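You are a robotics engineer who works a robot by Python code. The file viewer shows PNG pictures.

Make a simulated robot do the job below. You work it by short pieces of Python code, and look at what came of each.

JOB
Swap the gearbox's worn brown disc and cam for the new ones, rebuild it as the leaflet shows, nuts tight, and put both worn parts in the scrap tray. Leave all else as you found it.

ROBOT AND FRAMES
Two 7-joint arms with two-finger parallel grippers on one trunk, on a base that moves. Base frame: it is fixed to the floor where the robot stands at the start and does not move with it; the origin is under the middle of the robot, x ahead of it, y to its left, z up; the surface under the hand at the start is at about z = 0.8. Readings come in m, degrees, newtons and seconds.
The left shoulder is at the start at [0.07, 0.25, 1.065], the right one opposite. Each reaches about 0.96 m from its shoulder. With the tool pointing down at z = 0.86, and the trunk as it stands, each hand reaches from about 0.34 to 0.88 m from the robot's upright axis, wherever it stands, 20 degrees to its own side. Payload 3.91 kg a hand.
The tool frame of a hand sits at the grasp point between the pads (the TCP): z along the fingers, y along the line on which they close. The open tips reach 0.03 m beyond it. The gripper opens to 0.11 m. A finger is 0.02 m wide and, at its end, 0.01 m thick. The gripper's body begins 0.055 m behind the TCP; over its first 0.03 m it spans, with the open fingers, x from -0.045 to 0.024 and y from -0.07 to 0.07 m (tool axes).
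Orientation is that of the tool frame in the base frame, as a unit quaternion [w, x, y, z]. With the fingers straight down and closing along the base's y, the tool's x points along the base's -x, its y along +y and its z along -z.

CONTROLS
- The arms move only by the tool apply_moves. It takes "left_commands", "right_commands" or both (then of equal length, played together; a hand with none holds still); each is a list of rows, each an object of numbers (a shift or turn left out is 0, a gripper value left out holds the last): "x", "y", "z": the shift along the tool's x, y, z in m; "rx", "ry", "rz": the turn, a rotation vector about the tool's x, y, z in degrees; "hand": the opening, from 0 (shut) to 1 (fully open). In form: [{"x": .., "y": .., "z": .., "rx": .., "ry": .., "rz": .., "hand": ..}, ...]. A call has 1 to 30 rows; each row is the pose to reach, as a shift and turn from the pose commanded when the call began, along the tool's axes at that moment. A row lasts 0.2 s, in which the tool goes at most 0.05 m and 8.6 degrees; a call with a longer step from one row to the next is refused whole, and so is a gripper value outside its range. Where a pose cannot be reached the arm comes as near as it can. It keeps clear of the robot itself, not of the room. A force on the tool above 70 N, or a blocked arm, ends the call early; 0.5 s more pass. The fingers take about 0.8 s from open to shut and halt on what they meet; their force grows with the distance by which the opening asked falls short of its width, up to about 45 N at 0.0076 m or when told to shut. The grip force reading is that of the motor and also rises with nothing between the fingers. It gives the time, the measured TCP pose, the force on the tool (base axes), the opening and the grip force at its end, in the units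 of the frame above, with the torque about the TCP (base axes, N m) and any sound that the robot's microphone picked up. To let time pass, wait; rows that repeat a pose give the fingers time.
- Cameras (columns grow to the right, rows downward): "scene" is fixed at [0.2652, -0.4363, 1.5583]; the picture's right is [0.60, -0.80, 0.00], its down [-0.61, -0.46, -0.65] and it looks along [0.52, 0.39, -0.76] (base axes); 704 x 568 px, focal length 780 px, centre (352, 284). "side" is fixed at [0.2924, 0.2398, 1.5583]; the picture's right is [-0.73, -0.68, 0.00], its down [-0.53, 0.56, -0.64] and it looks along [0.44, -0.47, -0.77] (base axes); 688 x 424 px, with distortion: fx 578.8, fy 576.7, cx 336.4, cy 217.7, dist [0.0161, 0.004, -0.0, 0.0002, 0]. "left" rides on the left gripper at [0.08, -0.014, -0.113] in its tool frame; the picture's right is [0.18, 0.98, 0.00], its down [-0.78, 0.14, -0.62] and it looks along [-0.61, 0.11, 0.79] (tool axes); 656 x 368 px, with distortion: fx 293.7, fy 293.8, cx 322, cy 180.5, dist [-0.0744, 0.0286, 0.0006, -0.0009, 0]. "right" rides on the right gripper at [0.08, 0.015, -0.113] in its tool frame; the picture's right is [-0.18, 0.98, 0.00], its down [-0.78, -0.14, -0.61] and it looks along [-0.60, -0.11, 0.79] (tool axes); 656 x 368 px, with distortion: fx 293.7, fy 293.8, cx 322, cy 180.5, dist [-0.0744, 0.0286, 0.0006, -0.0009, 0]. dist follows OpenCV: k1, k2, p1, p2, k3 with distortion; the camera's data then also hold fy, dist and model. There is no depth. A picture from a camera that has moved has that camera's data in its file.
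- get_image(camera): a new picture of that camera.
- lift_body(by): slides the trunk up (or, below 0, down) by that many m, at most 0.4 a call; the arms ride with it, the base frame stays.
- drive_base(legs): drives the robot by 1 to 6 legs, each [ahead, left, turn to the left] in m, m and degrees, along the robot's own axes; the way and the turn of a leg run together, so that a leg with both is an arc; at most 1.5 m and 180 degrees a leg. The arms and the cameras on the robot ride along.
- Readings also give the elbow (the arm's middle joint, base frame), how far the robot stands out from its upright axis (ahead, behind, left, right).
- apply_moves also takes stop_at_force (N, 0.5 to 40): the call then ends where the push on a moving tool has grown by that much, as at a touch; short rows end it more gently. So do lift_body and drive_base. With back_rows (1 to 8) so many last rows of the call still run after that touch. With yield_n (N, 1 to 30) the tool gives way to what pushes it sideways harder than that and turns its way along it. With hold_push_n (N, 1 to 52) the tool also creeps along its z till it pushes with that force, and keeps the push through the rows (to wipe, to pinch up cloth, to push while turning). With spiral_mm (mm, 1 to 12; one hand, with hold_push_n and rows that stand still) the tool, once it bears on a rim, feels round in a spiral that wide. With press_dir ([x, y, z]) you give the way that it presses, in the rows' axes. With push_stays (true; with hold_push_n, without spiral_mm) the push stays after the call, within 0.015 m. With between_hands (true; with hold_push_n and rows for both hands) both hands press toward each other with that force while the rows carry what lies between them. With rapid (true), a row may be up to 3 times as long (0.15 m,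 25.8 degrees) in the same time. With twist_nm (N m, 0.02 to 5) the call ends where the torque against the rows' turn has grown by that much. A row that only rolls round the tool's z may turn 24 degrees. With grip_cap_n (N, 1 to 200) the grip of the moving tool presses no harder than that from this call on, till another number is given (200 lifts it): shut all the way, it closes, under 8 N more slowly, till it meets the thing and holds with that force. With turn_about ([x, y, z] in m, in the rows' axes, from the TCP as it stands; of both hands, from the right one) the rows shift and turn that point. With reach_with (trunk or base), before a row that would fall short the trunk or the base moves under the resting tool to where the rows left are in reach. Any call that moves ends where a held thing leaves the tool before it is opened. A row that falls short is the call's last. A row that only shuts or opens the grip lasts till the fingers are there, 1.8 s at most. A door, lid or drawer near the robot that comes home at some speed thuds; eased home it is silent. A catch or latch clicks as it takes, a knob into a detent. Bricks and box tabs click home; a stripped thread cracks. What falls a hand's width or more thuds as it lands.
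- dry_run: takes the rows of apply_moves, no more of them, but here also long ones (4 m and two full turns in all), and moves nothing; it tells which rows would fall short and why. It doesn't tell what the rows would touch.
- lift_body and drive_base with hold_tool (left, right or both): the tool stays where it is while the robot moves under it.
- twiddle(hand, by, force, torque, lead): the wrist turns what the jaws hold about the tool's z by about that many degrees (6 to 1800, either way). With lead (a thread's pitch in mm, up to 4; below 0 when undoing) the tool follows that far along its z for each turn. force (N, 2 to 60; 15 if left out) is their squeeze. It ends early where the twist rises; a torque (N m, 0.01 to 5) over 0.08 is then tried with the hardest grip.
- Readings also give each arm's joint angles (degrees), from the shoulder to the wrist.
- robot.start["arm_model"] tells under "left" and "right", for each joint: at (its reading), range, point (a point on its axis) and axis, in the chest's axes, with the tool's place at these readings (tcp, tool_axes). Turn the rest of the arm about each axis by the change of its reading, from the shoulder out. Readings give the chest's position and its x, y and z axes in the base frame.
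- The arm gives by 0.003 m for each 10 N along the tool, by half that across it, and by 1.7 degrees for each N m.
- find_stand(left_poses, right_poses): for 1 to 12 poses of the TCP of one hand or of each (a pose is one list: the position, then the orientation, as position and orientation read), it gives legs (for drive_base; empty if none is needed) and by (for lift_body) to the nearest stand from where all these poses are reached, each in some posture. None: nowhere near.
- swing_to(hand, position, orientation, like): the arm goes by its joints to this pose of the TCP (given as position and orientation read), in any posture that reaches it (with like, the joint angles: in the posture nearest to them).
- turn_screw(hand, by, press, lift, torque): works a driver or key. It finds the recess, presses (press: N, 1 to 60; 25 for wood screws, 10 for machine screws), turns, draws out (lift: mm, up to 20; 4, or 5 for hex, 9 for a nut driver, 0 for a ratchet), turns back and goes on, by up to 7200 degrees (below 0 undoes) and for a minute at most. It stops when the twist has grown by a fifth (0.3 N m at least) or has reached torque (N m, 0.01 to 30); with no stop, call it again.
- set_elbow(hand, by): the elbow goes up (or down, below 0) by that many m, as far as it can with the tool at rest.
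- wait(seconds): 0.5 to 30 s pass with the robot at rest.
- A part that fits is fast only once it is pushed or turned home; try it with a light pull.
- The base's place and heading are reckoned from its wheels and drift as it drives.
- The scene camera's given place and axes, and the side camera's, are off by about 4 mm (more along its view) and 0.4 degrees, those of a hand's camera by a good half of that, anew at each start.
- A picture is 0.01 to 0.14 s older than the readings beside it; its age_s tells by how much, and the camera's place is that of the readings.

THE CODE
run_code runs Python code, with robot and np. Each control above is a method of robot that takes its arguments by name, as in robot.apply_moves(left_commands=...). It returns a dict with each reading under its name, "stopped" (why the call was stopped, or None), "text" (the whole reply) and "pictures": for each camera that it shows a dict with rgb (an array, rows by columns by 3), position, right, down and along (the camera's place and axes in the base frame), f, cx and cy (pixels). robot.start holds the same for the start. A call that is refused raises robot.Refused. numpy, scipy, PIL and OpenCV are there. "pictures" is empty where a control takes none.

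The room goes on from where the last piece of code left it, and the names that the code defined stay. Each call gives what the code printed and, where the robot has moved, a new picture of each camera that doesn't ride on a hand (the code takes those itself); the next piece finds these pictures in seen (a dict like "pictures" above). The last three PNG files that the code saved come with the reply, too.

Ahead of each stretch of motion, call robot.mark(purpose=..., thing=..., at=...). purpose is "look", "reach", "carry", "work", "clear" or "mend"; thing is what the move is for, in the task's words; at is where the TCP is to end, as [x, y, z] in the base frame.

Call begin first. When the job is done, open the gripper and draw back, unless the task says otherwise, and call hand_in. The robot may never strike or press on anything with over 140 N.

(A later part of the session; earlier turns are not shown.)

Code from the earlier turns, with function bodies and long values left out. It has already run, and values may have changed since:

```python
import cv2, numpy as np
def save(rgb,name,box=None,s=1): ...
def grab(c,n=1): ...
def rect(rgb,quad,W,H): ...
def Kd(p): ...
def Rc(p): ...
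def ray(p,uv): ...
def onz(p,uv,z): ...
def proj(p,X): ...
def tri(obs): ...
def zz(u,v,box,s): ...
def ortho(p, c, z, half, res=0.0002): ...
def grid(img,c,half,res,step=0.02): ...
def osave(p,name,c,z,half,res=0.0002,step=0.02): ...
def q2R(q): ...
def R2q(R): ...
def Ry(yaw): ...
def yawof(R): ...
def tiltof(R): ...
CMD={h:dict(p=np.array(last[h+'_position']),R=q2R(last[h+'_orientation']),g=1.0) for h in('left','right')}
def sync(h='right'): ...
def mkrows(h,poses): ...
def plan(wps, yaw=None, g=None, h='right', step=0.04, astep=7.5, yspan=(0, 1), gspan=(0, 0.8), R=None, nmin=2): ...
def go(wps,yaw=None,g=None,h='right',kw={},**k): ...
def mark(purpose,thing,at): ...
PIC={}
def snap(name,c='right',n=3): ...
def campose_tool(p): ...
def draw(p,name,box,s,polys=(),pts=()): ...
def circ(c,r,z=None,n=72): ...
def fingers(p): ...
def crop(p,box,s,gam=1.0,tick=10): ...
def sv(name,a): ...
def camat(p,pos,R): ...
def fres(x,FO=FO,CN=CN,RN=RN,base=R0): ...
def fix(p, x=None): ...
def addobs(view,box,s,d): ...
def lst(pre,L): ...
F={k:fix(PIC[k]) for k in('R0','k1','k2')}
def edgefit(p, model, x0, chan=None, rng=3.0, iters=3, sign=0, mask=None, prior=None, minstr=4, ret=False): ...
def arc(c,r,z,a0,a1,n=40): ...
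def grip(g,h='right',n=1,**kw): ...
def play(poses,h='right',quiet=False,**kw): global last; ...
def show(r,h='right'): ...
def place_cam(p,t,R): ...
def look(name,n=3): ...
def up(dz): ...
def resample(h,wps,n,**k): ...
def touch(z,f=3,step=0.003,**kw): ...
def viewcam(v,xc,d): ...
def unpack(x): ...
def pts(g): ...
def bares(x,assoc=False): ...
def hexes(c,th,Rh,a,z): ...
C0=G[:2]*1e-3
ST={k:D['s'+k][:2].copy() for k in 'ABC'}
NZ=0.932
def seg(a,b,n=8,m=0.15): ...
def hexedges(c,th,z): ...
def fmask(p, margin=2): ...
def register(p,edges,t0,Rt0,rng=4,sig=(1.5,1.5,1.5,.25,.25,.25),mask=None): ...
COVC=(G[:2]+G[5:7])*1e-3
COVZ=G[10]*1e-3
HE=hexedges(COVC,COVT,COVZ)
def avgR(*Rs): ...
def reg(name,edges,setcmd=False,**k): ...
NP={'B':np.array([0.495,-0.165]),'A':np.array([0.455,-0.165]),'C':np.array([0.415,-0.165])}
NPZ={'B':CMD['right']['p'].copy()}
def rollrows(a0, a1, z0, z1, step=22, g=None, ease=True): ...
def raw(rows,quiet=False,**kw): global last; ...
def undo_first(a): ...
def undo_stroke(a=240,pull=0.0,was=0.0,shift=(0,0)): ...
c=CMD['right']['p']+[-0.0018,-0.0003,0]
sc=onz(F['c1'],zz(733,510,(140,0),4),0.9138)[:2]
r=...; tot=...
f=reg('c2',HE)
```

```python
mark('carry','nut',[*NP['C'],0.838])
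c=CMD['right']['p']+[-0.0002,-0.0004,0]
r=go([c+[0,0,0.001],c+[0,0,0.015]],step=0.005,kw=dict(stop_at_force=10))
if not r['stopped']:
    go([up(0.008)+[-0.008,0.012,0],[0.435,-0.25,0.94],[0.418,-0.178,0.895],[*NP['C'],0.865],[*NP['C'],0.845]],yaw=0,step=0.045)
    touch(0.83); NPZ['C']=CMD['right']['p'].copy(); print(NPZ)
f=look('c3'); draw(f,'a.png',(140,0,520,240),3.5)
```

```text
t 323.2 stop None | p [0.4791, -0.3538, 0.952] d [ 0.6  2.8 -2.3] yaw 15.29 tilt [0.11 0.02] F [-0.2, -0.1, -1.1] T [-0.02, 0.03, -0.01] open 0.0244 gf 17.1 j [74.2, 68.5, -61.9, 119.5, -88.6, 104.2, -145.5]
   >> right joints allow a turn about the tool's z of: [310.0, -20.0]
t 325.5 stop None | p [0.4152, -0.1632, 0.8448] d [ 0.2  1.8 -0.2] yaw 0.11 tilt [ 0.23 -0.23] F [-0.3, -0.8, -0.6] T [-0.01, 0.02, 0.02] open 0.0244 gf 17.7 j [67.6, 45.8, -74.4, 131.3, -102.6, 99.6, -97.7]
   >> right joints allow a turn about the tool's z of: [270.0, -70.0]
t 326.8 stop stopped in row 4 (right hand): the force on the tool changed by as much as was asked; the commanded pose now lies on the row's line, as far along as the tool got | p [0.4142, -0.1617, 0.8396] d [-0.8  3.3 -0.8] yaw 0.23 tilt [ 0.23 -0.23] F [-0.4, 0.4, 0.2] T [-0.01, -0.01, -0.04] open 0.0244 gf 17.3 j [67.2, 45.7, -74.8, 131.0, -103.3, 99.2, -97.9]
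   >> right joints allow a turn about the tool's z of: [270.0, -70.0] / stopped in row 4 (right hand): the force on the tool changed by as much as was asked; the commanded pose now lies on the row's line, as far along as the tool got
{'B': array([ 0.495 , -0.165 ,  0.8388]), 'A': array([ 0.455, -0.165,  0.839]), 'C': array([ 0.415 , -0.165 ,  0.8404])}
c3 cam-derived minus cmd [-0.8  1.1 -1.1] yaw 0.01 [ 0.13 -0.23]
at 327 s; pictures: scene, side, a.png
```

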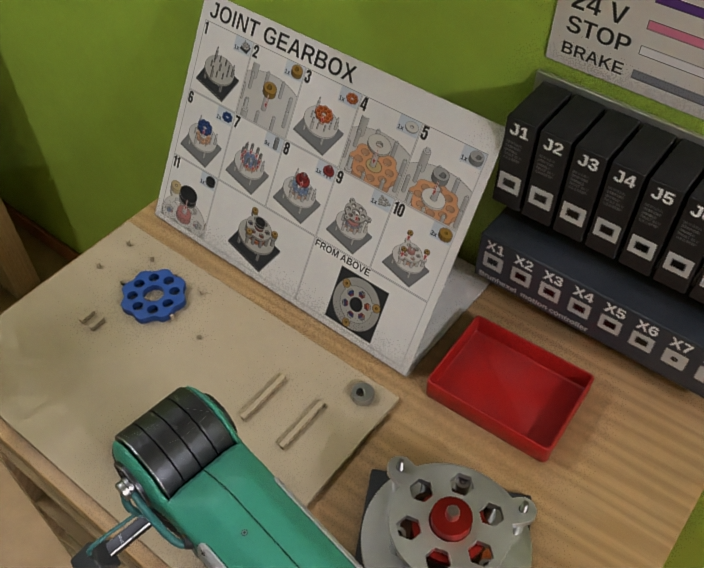

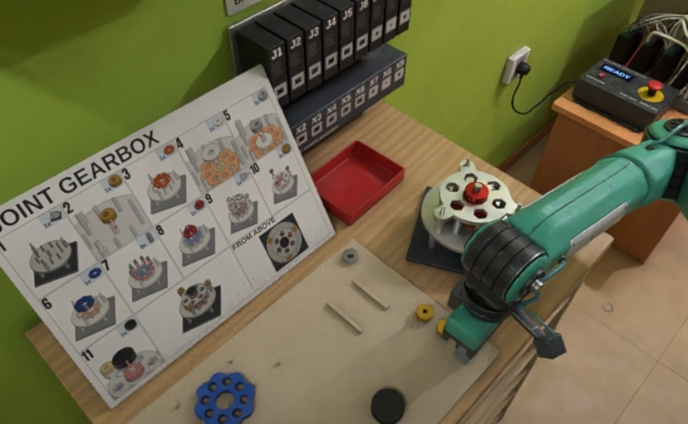

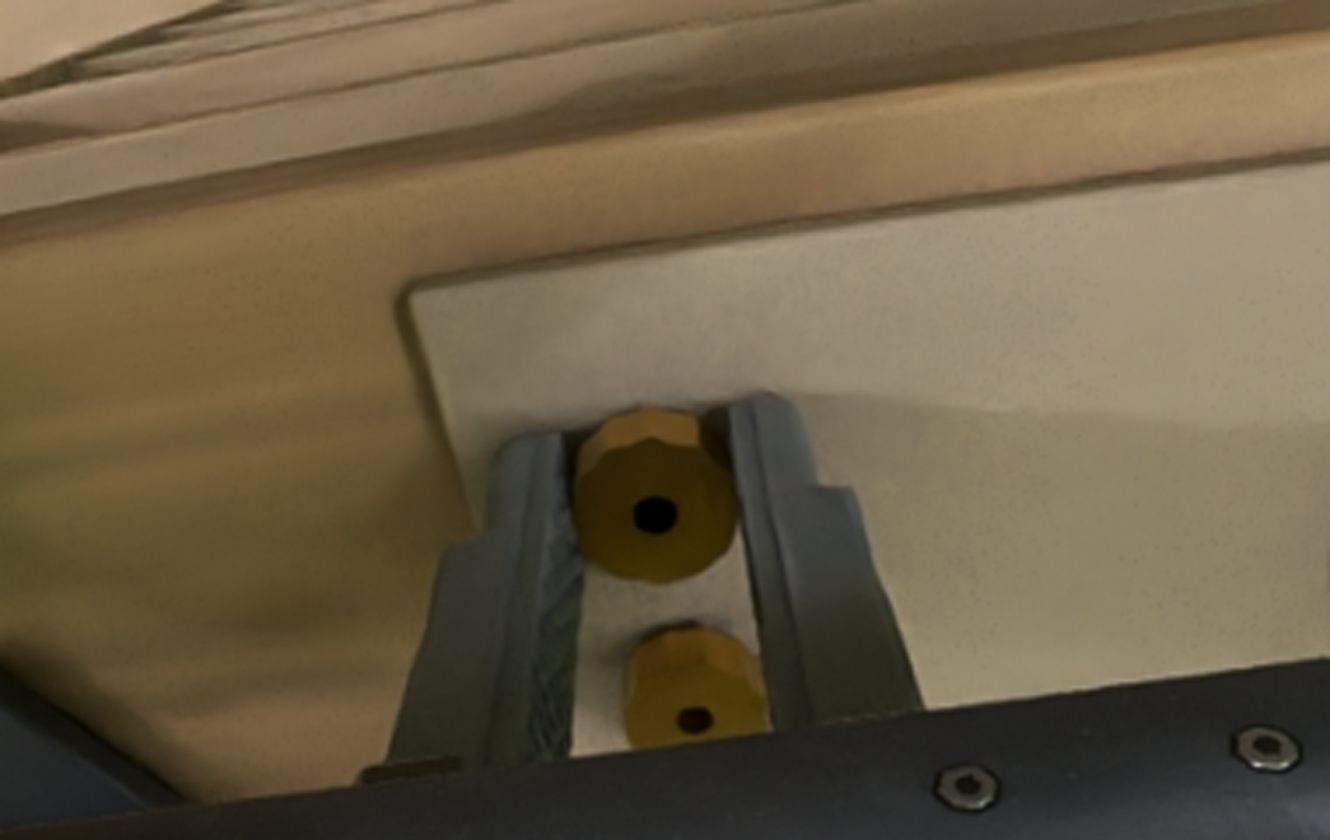

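```python
for v,a in(('a1',[(-125,-70),(-15,40)]),('c1',[(-130,-65),(130,175)]),('n5',[(-10,55),(95,130)]),('a2',[(-110,-65),(-20,30)]),('n3',[(-10,55),(95,130)])):
    print(v,[edgefit(F[v],lambda y:[arc(COVC,y[0],COVZ,*q)],[0.0535],rng=2,mask=fmask(PIC[v])) for q in a])
ims=[grid(ortho(F[v],C0,COVZ,0.085,0.00025),C0,0.085,0.00025,0.02) for v in('a1','c1','n5','a3')]
sv('a.png',np.vstack([np.hstack(ims[:2]),np.hstack(ims[2:])]))
S1=grab('scene',4)
osave(S1,'b.png',C0,COVZ+0.002,0.1,0.0002)
```

```text
a1 [(array([0.0536]), (17, 40, 0.1)), (array([0.0536]), (26, 40, 0.15))]
c1 [(array([0.0537]), (27, 40, 0.1)), (array([0.0535]), (37, 40, 0.2))]
n5 [(array([0.0538]), (26, 40, 0.3)), (array([0.0543]), (39, 40, 0.43))]
a2 [(array([0.0539]), (37, 40, 0.7)), (array([0.0539]), (28, 40, 0.2))]
n3 [(array([0.0544]), (16, 40, 0.2)), (array([0.0543]), (38, 40, 0.15))]
at 327 s; pictures: a.png, b.png
```

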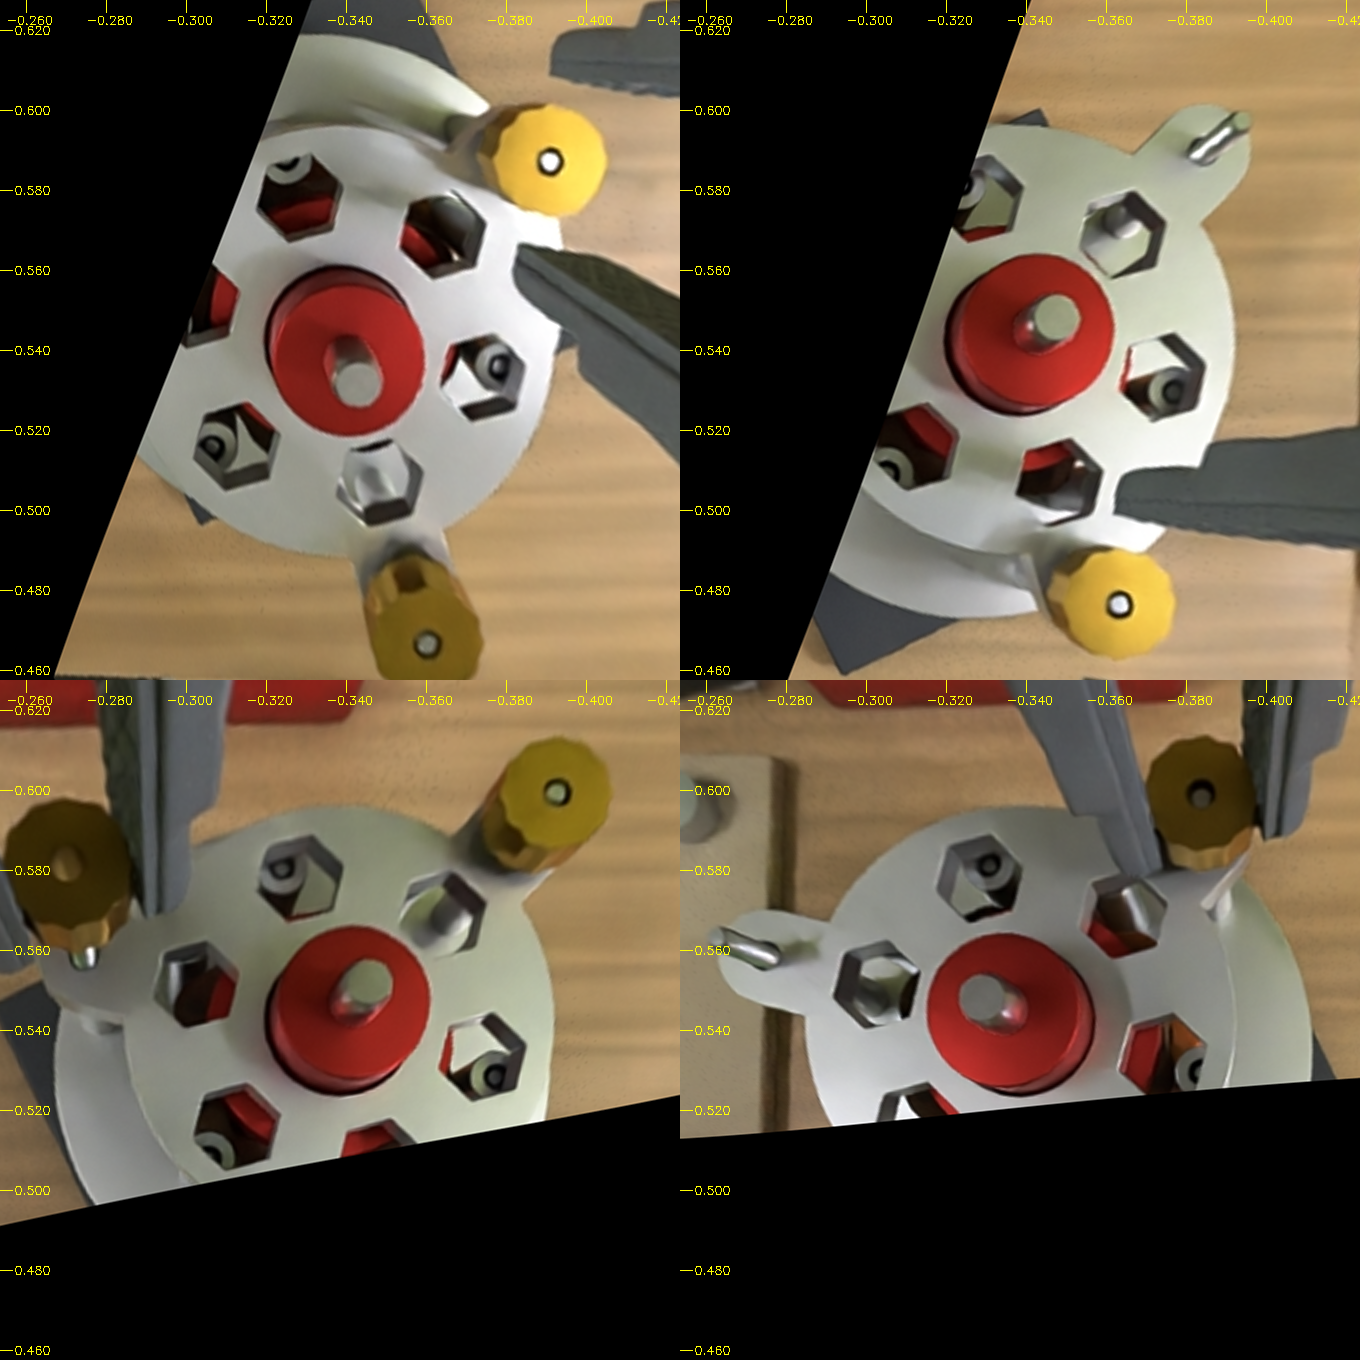

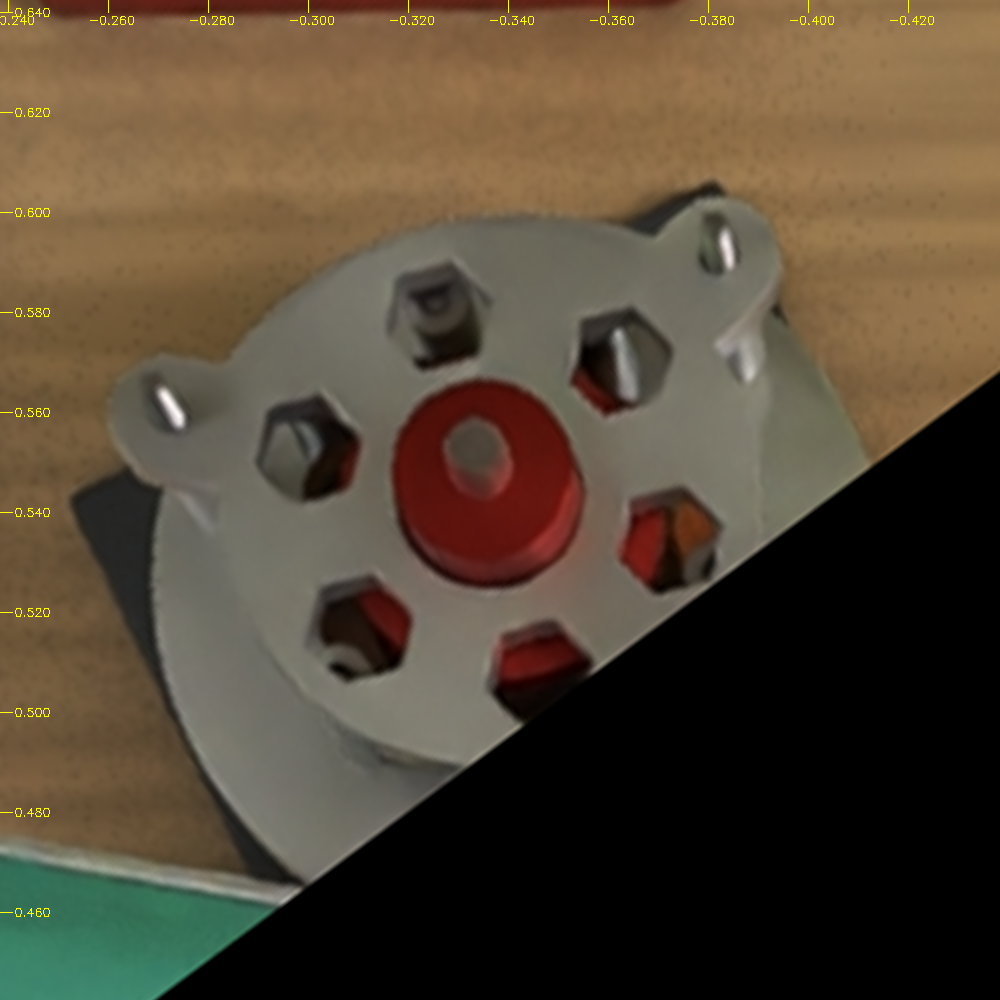

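```python
mark('clear','nut',up(0.03))
grip(0.32)
CY=15.7
mark('reach','cover',[*COVC,0.9215])
go([up(0.04),[0.46,-0.225,0.955],[0.53,-0.32,0.972],[*COVC,0.955],[*COVC,0.935]],yaw=CY,g=1.0,yspan=(0.1,0.8),gspan=(0.2,0.7),step=0.045)
f=look('v1'); f=reg('v1',HE)
draw(f,'a.png',(160,0,500,230),4.5,HE+[circ(COVC,0.054,COVZ),circ(COVC,0.054,COVZ-0.005)]+fingers(f))
```

```text
t 327.4 stop None | p [0.4145, -0.1614, 0.8392] d [-0.5  3.6 -1.2] yaw 0.23 tilt [ 0.12 -0.34] F [-0.5, -0.2, -0.2] T [0.02, -0.03, 0.02] open 0.0356 gf 0.1 j [67.1, 45.6, -74.8, 130.9, -103.3, 99.3, -98.0]
   >> right joints allow a turn about the tool's z of: [270.0, -70.0]
t 330.0 stop None | p [0.543, -0.3372, 0.9341] d [ 0.7  1.1 -0.9] yaw 15.51 tilt [ 0.14 -0.21] F [-0.2, -0.8, -0.3] T [0.0, -0.04, 0.01] open 0.1075 gf 0.2 j [81.0, 61.1, -72.5, 109.2, -91.3, 100.4, -148.3]
   >> right joints allow a turn about the tool's z of: [320.0, -20.0]
v1 cam-derived minus cmd [ 0.  -0.4 -1.3] yaw 15.63 [-0.01 -0.21]
register: dev [-0.23 -1.09  0.43 -0.24  0.16 -0.22] (274, 288, 0.19)
v1 registered minus cmd [-0.27 -1.18 -0.05] yaw 15.48 tilt [-0.16 -0.24]
at 330 s; pictures: scene, side, a.png
```

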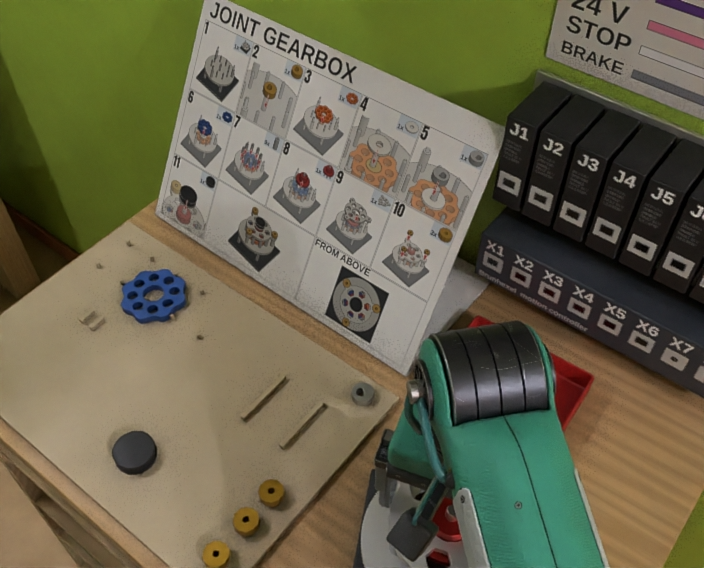

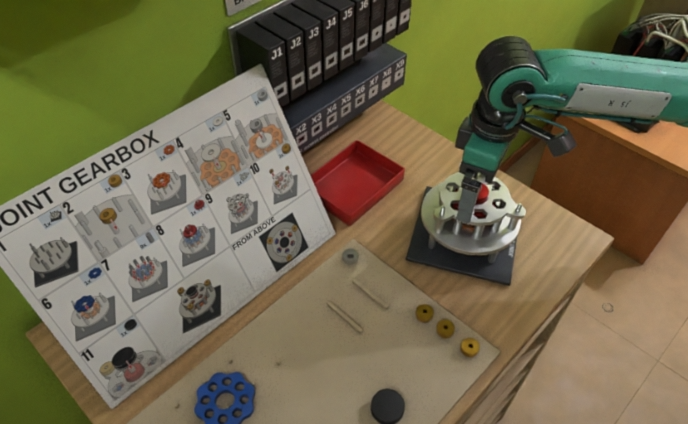

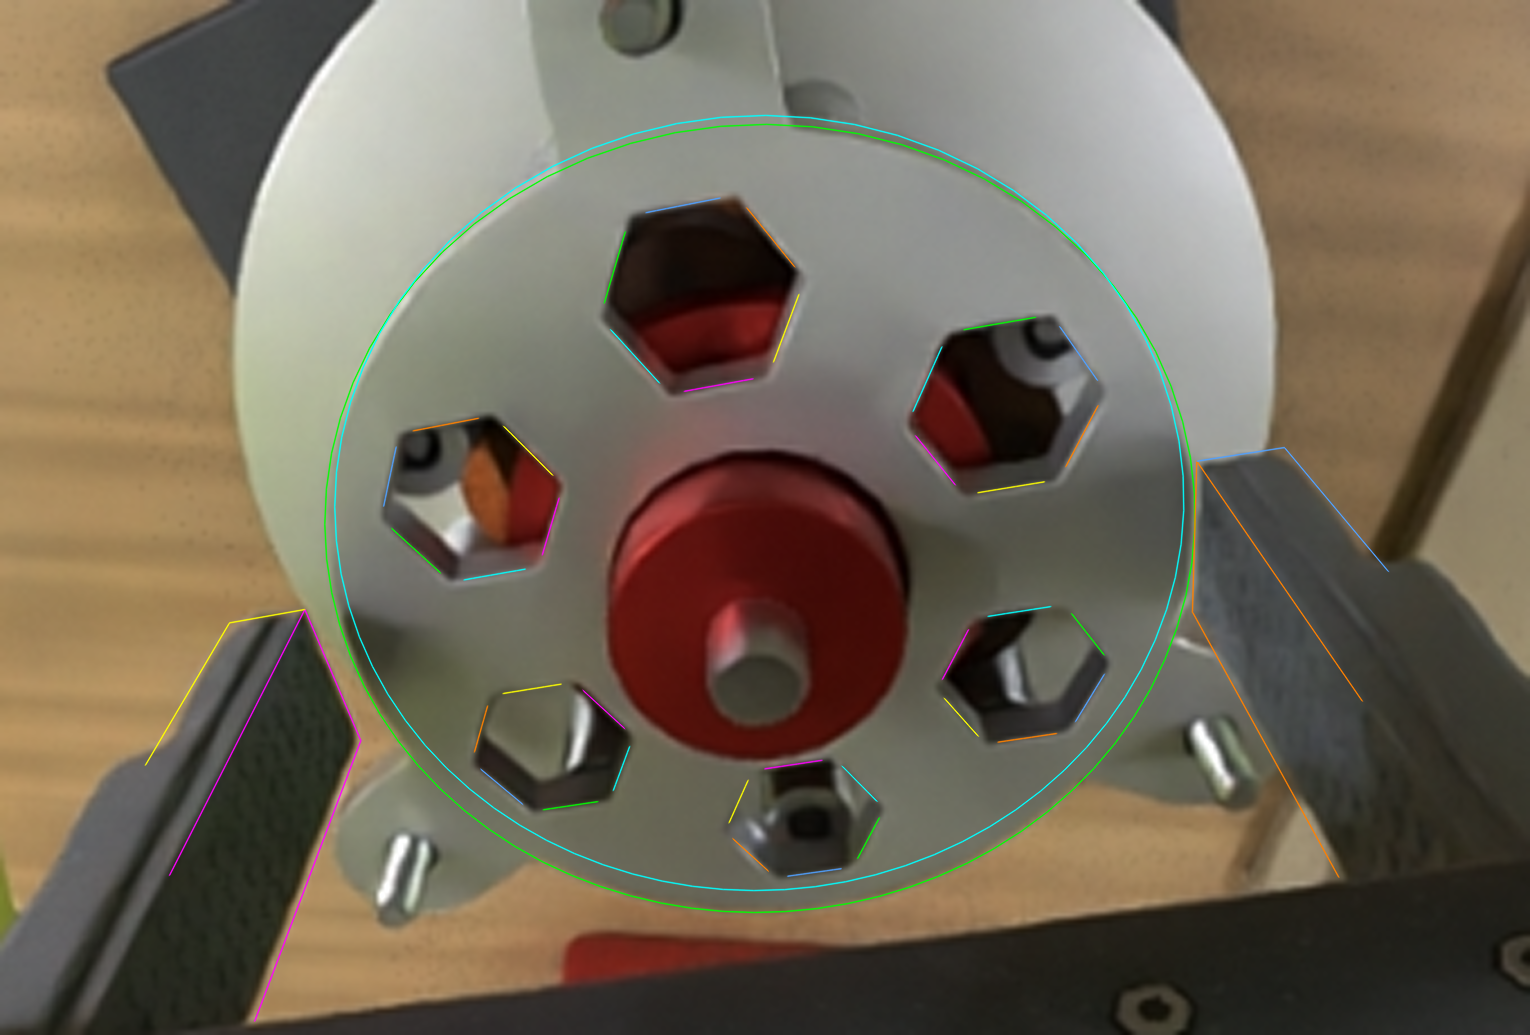

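```python
CMD['right']['p']=F['v1']['tp'].copy()
go([[*COVC,0.932]],g=1.0,step=0.002)
f=look('v2'); f=reg('v2',HE)
draw(f,'a.png',(160,0,500,230),4.5,HE+[circ(COVC,0.054,COVZ)]+fingers(f))
```

```text
t 330.7 stop None | p [0.5429, -0.3354, 0.9302] d [ 0.6  2.9 -1.8] yaw 15.51 tilt [ 0.14 -0.21] F [0.6, 1.1, 0.1] T [0.02, 0.0, 0.0] open 0.1075 gf 0.0 j [80.7, 60.8, -72.6, 109.1, -91.5, 100.2, -148.1]
   >> right joints allow a turn about the tool's z of: [320.0, -20.0]
v2 cam-derived minus cmd [ 0.5  0.9 -0.7] yaw 15.66 [ 0.01 -0.22]
register: dev [ 0.42  0.01  0.65 -0.27  0.07 -0.22] (269, 288, 0.19)
v2 registered minus cmd [0.49 0.97 0.08] yaw 15.48 tilt [-0.07 -0.27]
at 331 s; pictures: scene, side, a.png
```

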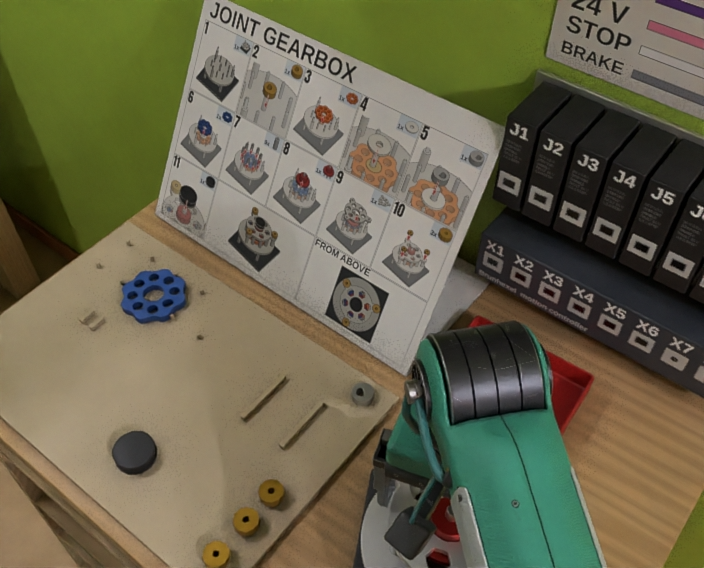

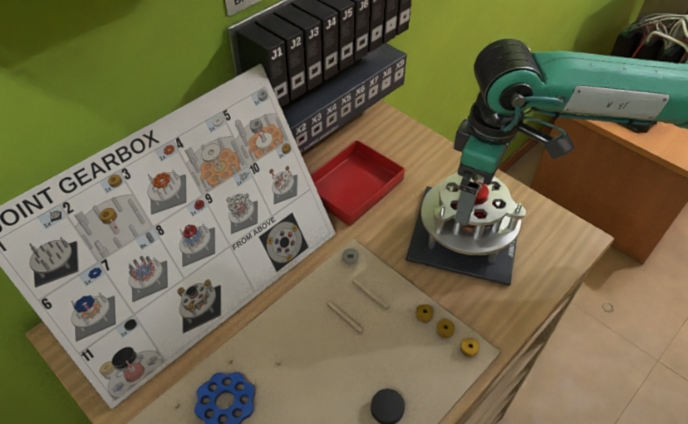

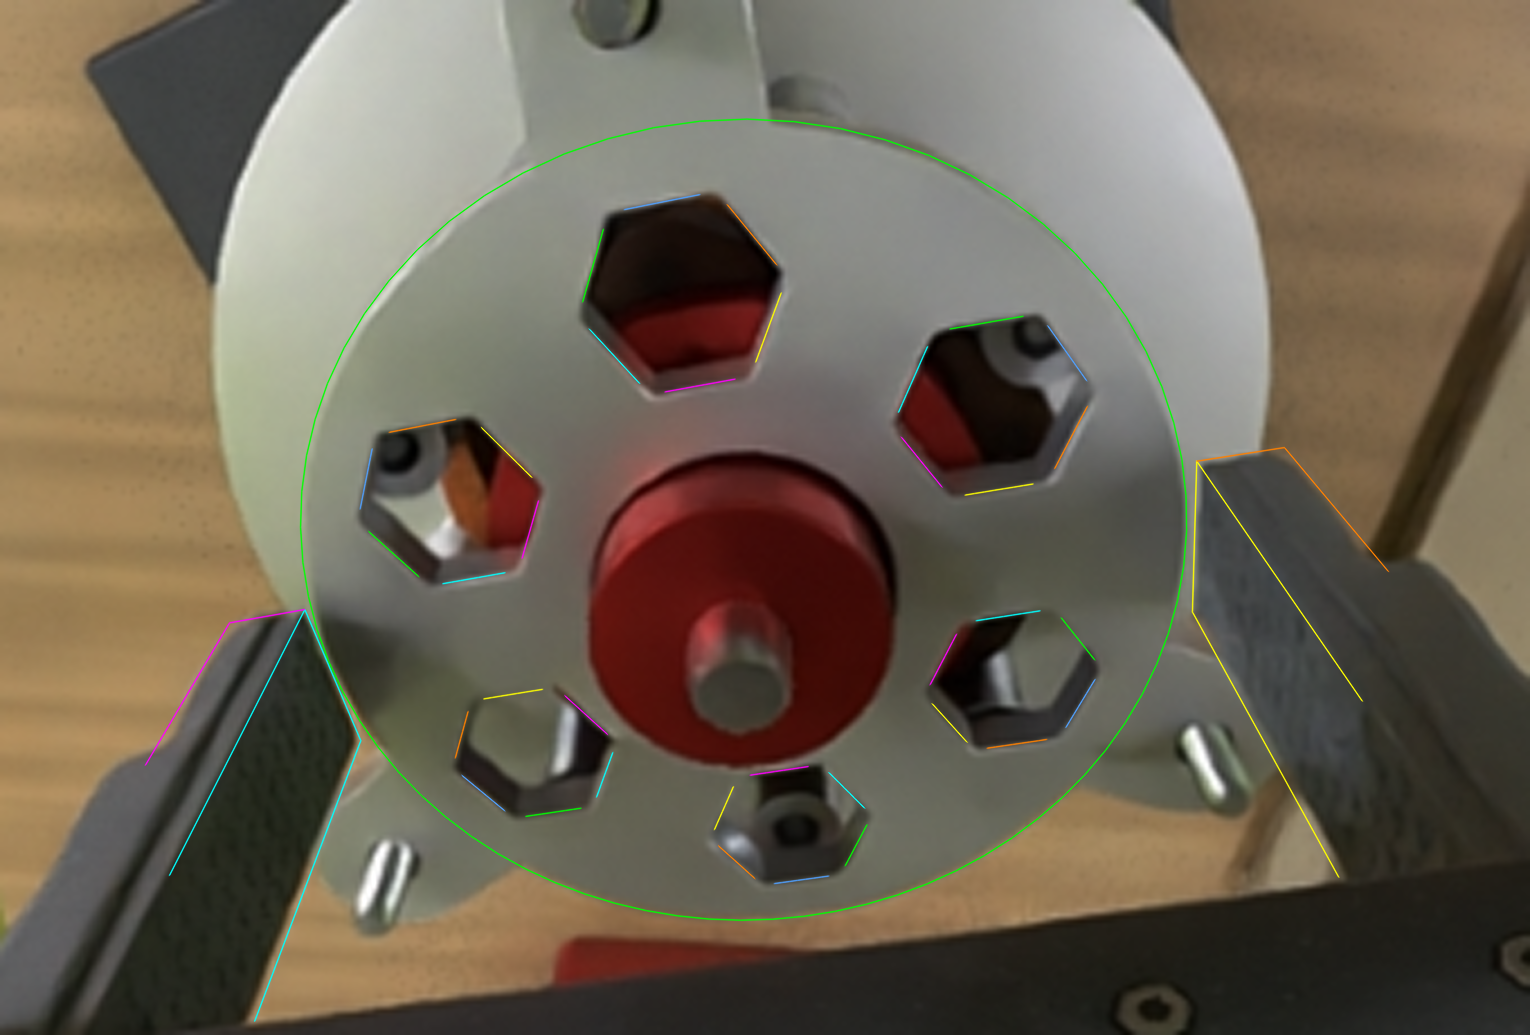

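```python
CMD['right']['p']=F['v2']['tp'].copy()
t=np.array([*COVC,0.932])+[0.0002,0.0003,0]
play([(t,CMD['right']['R'],0.93),(t,CMD['right']['R'],1.0),(t,CMD['right']['R'],1.0)])
f=look('v3'); f=reg('v3',HE)
print('tool offset from cover centre in tool axes',f['tR'].T@(f['tp']-[*COVC,0.932])*1e3)
draw(f,'a.png',(160,0,500,230),4.5,HE+[circ(COVC,0.054,COVZ)]+fingers(f))
```

```text
t 331.9 stop None | p [0.5423, -0.3348, 0.9304] d [-0.2  3.2 -1.6] yaw 15.98 tilt [ 0.36 -0.07] F [-0.6, 0.4, -0.2] T [0.0, -0.01, -0.05] open 0.1097 gf 0.1 j [80.6, 61.1, -72.5, 109.4, -91.6, 99.9, -148.5]
   >> right joints allow a turn about the tool's z of: [320.0, -20.0]
v3 cam-derived minus cmd [ 0.7  1.4 -2. ] yaw 15.94 [ 0.07 -0.02]
register: dev [-0.64 -1.13  0.44 -0.11 -0.07  0.12] (270, 288, 0.19)
v3 registered minus cmd [-0.74  0.09 -0.5 ] yaw 15.82 tilt [ 0.07 -0.11]
tool offset from cover centre in tool axes [0.4143 0.5194 0.4951]
at 332 s; pictures: scene, side, a.png
```

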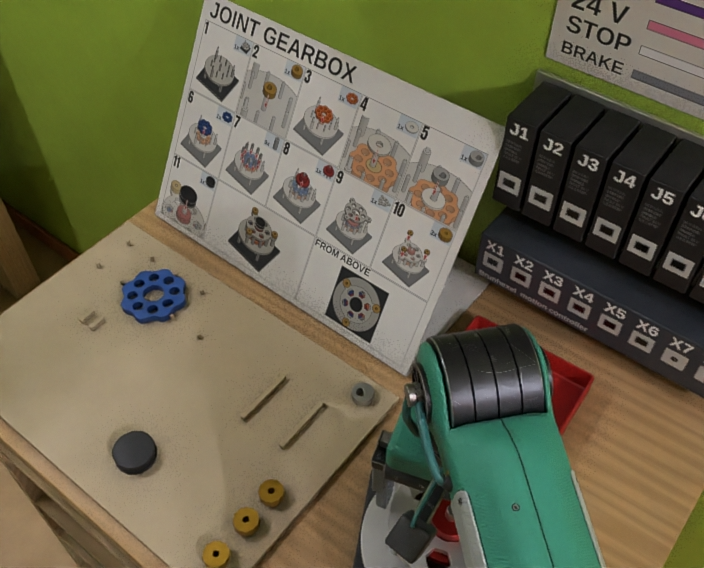

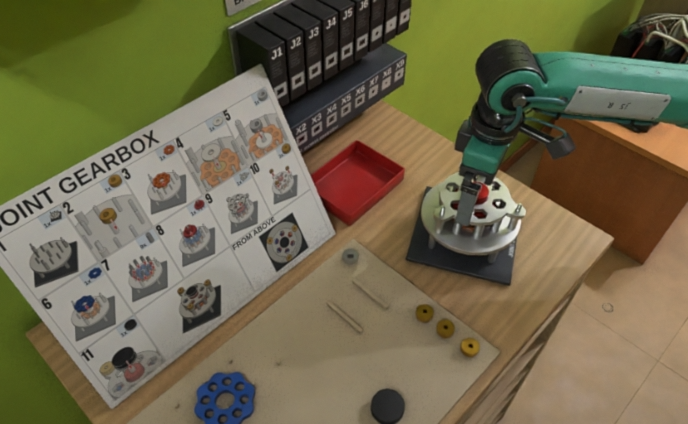

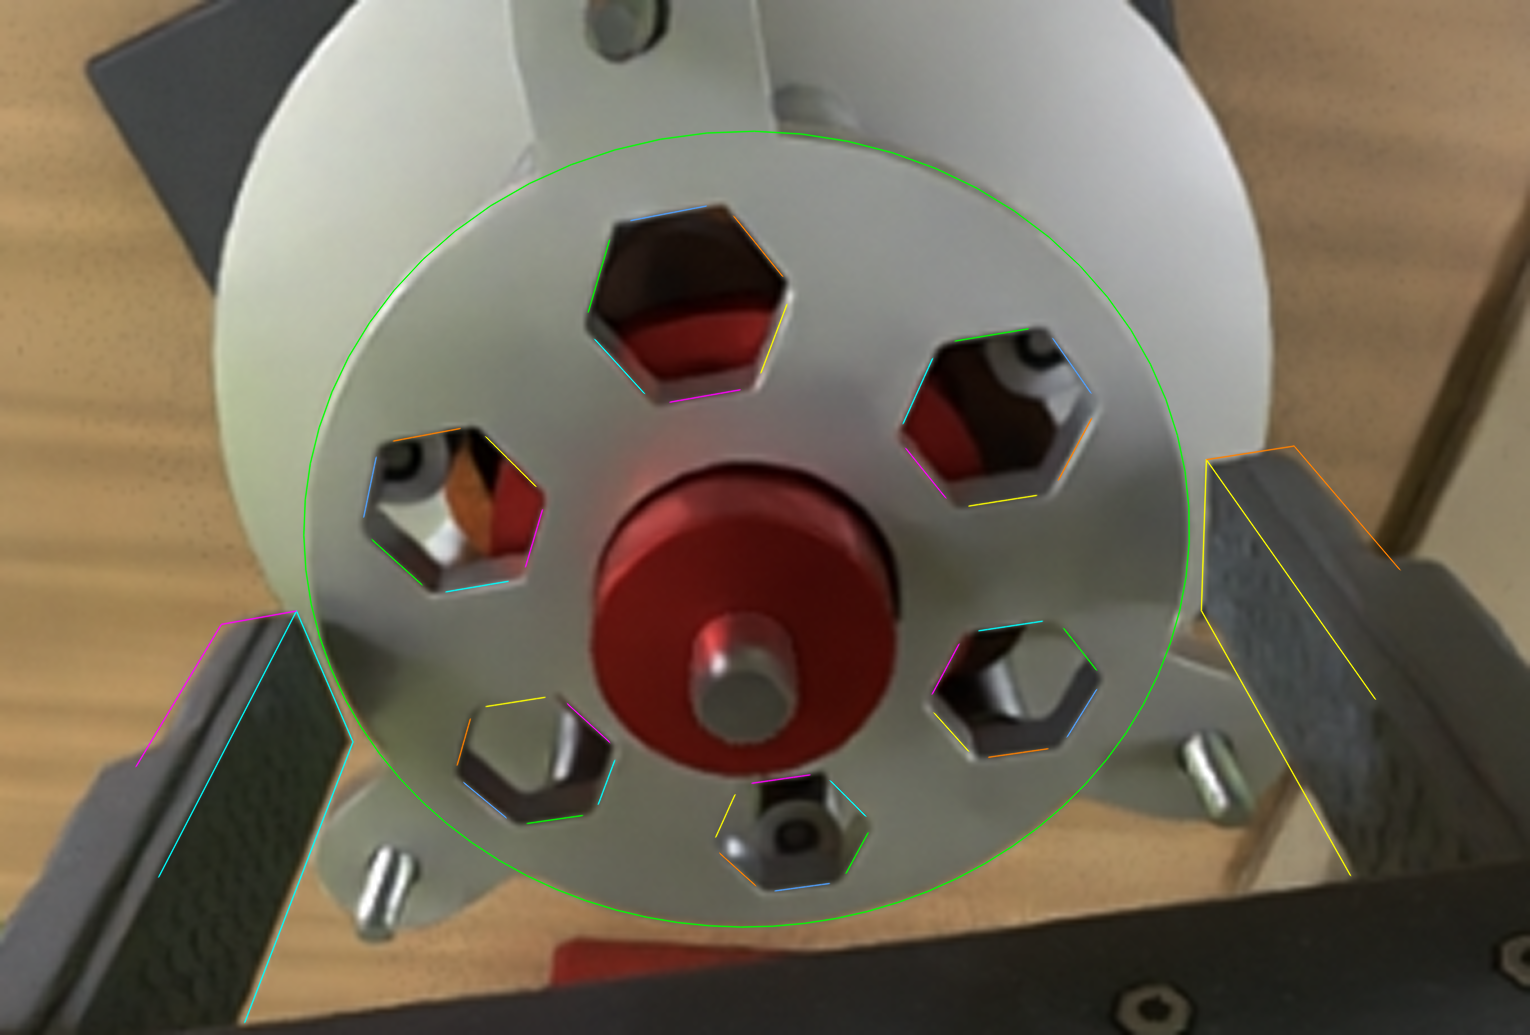

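```python
CMD['right']['p']=F['v3']['tp'].copy()
t=np.array([*COVC,0.9215])+[0,0.0001,0]
r=go([t+[0,0,0.009],t],step=0.003,kw=dict(stop_at_force=4))
if not r['stopped']:
    grip(0.0,grip_cap_n=35)
f=look('v4'); f=reg('v4',HE)
print('tool offset from cover centre in tool axes',f['tR'].T@(f['tp']-[*COVC,0.9215])*1e3)
draw(f,'a.png',(160,0,500,230),4.5,HE+[circ(COVC,0.054,COVZ)]+fingers(f))
```

```text
t 333.2 stop None | p [0.5434, -0.3348, 0.9212] d [ 1.1  3.4 -0.3] yaw 15.98 tilt [ 0.36 -0.07] F [-0.5, 0.6, 0.0] T [0.0, 0.02, -0.03] open 0.1097 gf 0.0 j [79.7, 61.1, -72.9, 109.5, -92.3, 99.0, -148.5]
   >> right joints allow a turn about the tool's z of: [320.0, -20.0]
t 333.9 stop None | p [0.5435, -0.3351, 0.921] d [ 1.2  3.1 -0.5] yaw 15.98 tilt [ 0.24 -0.08] F [0.7, -1.5, 0.1] T [0.0, 0.06, -0.02] open 0.1068 gf 31.3 j [79.7, 61.0, -72.9, 109.4, -92.3, 99.1, -148.5]
   >> right joints allow a turn about the tool's z of: [320.0, -20.0]
v4 cam-derived minus cmd [1.2 2.5 0.1] yaw 15.75 [ 0.13 -0.15]
register: dev [ 0.22 -1.42  0.78 -0.17 -0.01 -0.03] (258, 288, 0.11)
v4 registered minus cmd [0.73 0.13 0.9 ] yaw 15.67 tilt [ 0.01 -0.17]
tool offset from cover centre in tool axes [-0.7592  0.0193 -0.9027]
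at 334 s; pictures: scene, side, a.png
```

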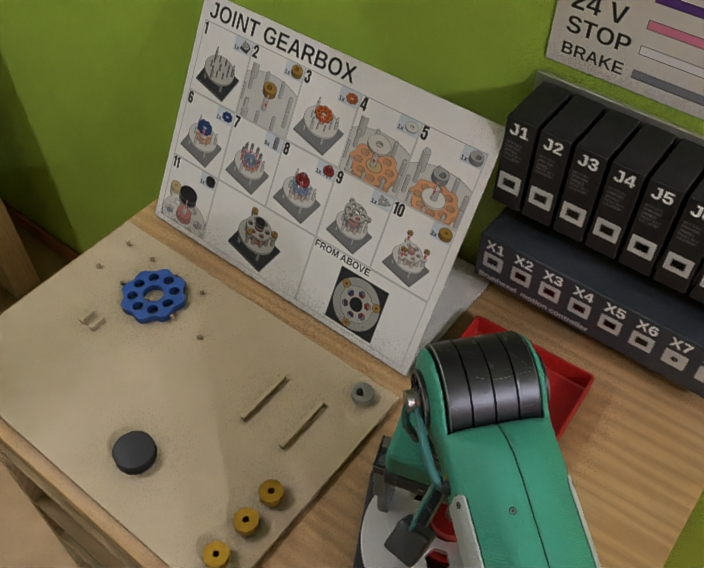

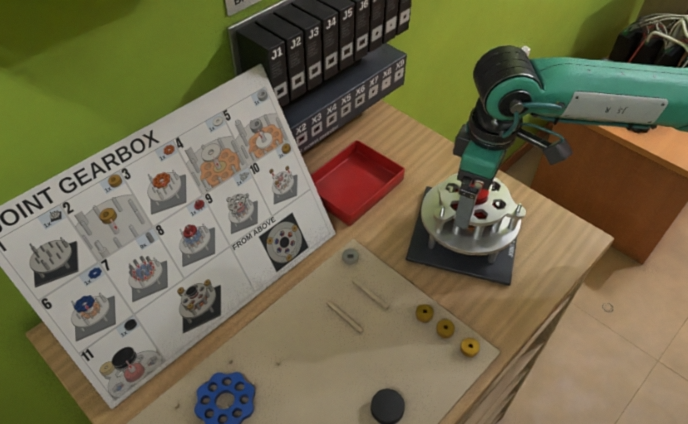

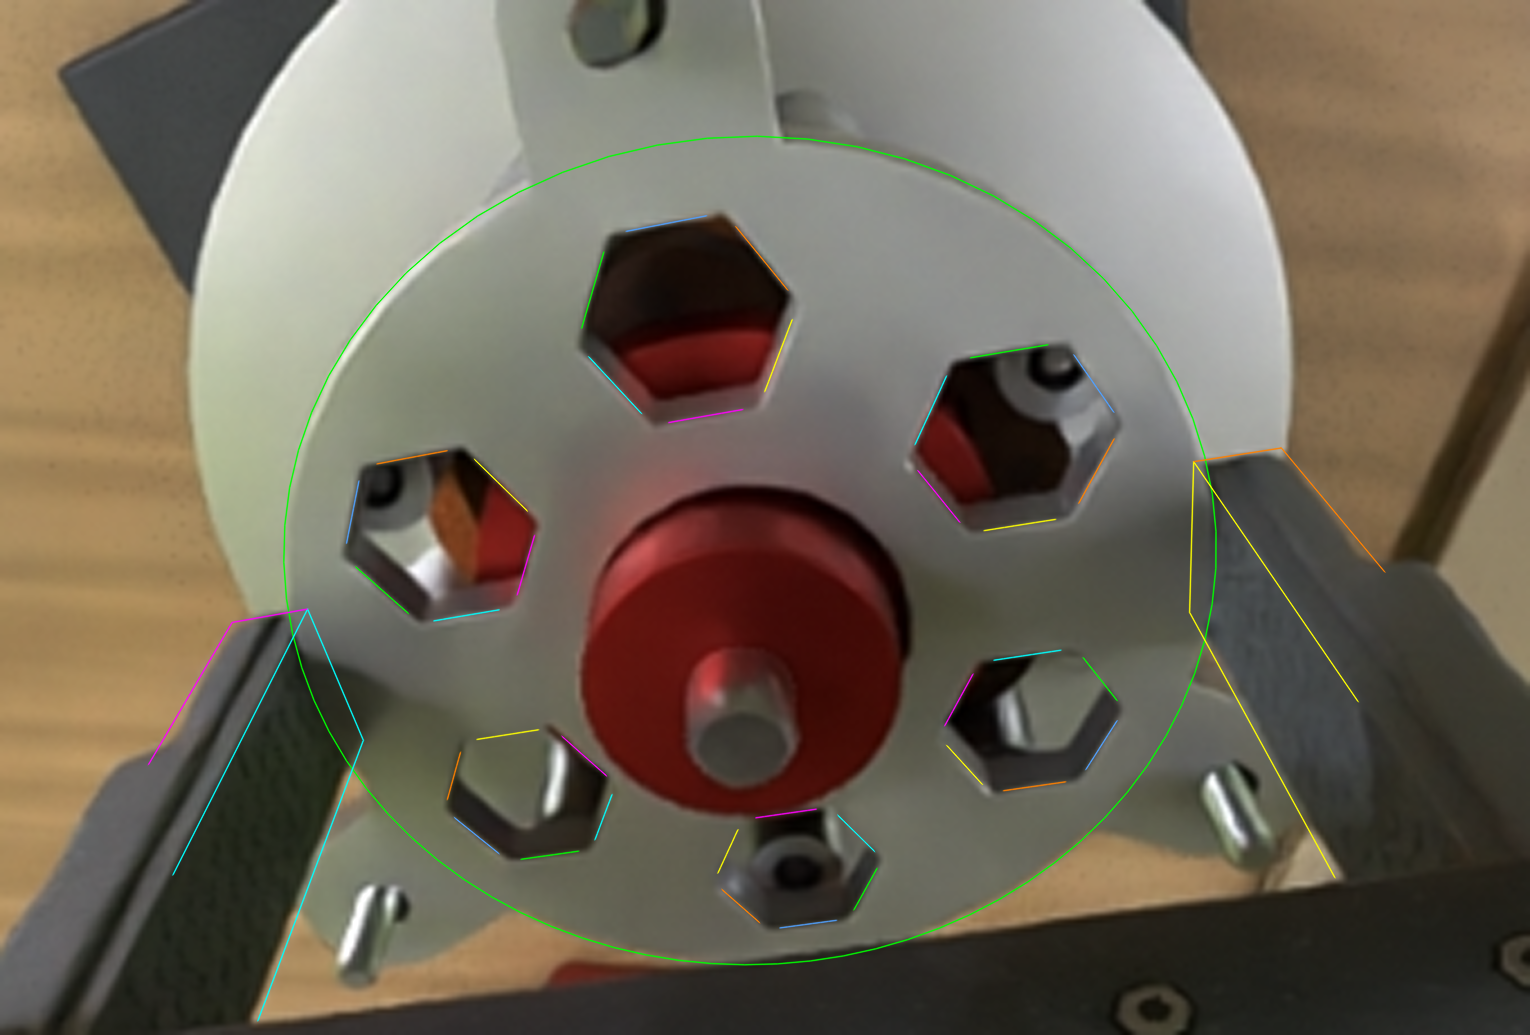

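```python
R0f=place_cam(PIC['R0'],PIC['R0']['cp'],PIC['R0']['cR'])
for uv in((1174,290),(1290,276),(1128,392),(1224,382)): print(onz(R0f,zz(*uv,(0,0),2),0.811))
VP=np.array([0.580,-0.104])
mark('carry','cover',[*VP,0.838])
c=CMD['right']['p']+[0,-0.0004,0]
r=go([c+[0,0,0.002],c+[0,0,0.024]],step=0.005,kw=dict(stop_at_force=10))
f=look('v5'); draw(f,'a.png',(160,0,500,230),4.5)
if not r['stopped']:
    go([up(0.018),[0.552,-0.28,0.968],[0.575,-0.14,0.93],[*VP,0.885],[*VP,0.858]],yaw=CY-60,yspan=(0.15,0.8),step=0.04)
    f=look('v6'); draw(f,'b.png',(140,0,520,240),4)
```

```text
[ 0.5439 -0.136   0.811 ]
[ 0.5457 -0.0798  0.811 ]
[ 0.6148 -0.1369  0.811 ]
[ 0.6172 -0.0817  0.811 ]
t 335.7 stop None | p [0.5441, -0.3353, 0.9449] d [ 1.8  3.3 -0.6] yaw 15.98 tilt [ 0.24 -0.08] F [0.0, 1.0, -2.2] T [0.01, 0.01, 0.0] open 0.1068 gf 31.3 j [81.7, 60.7, -71.6, 108.9, -90.5, 101.7, -148.5]
   >> right joints allow a turn about the tool's z of: [320.0, -20.0]
v5 cam-derived minus cmd [1.2 1.4 1.9] yaw 15.96 [ 0.08 -0.01]
t 339.6 stop None | p [0.5806, -0.1018, 0.8566] d [ 0.6  2.2 -1.4] yaw -44.16 tilt [0.26 0.02] F [1.2, -0.8, -1.2] T [-0.02, 0.0, 0.02] open 0.1068 gf 31.3 j [78.4, 30.4, -80.1, 99.4, -99.6, 95.2, -68.2]
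   >> right joints allow a turn about the tool's z of: [240.0, -100.0]
v6 cam-derived minus cmd [ 0.9  1.9 -0.6] yaw -44.08 [0.23 0.07]
at 340 s; pictures: scene, side, a.png, b.png
```

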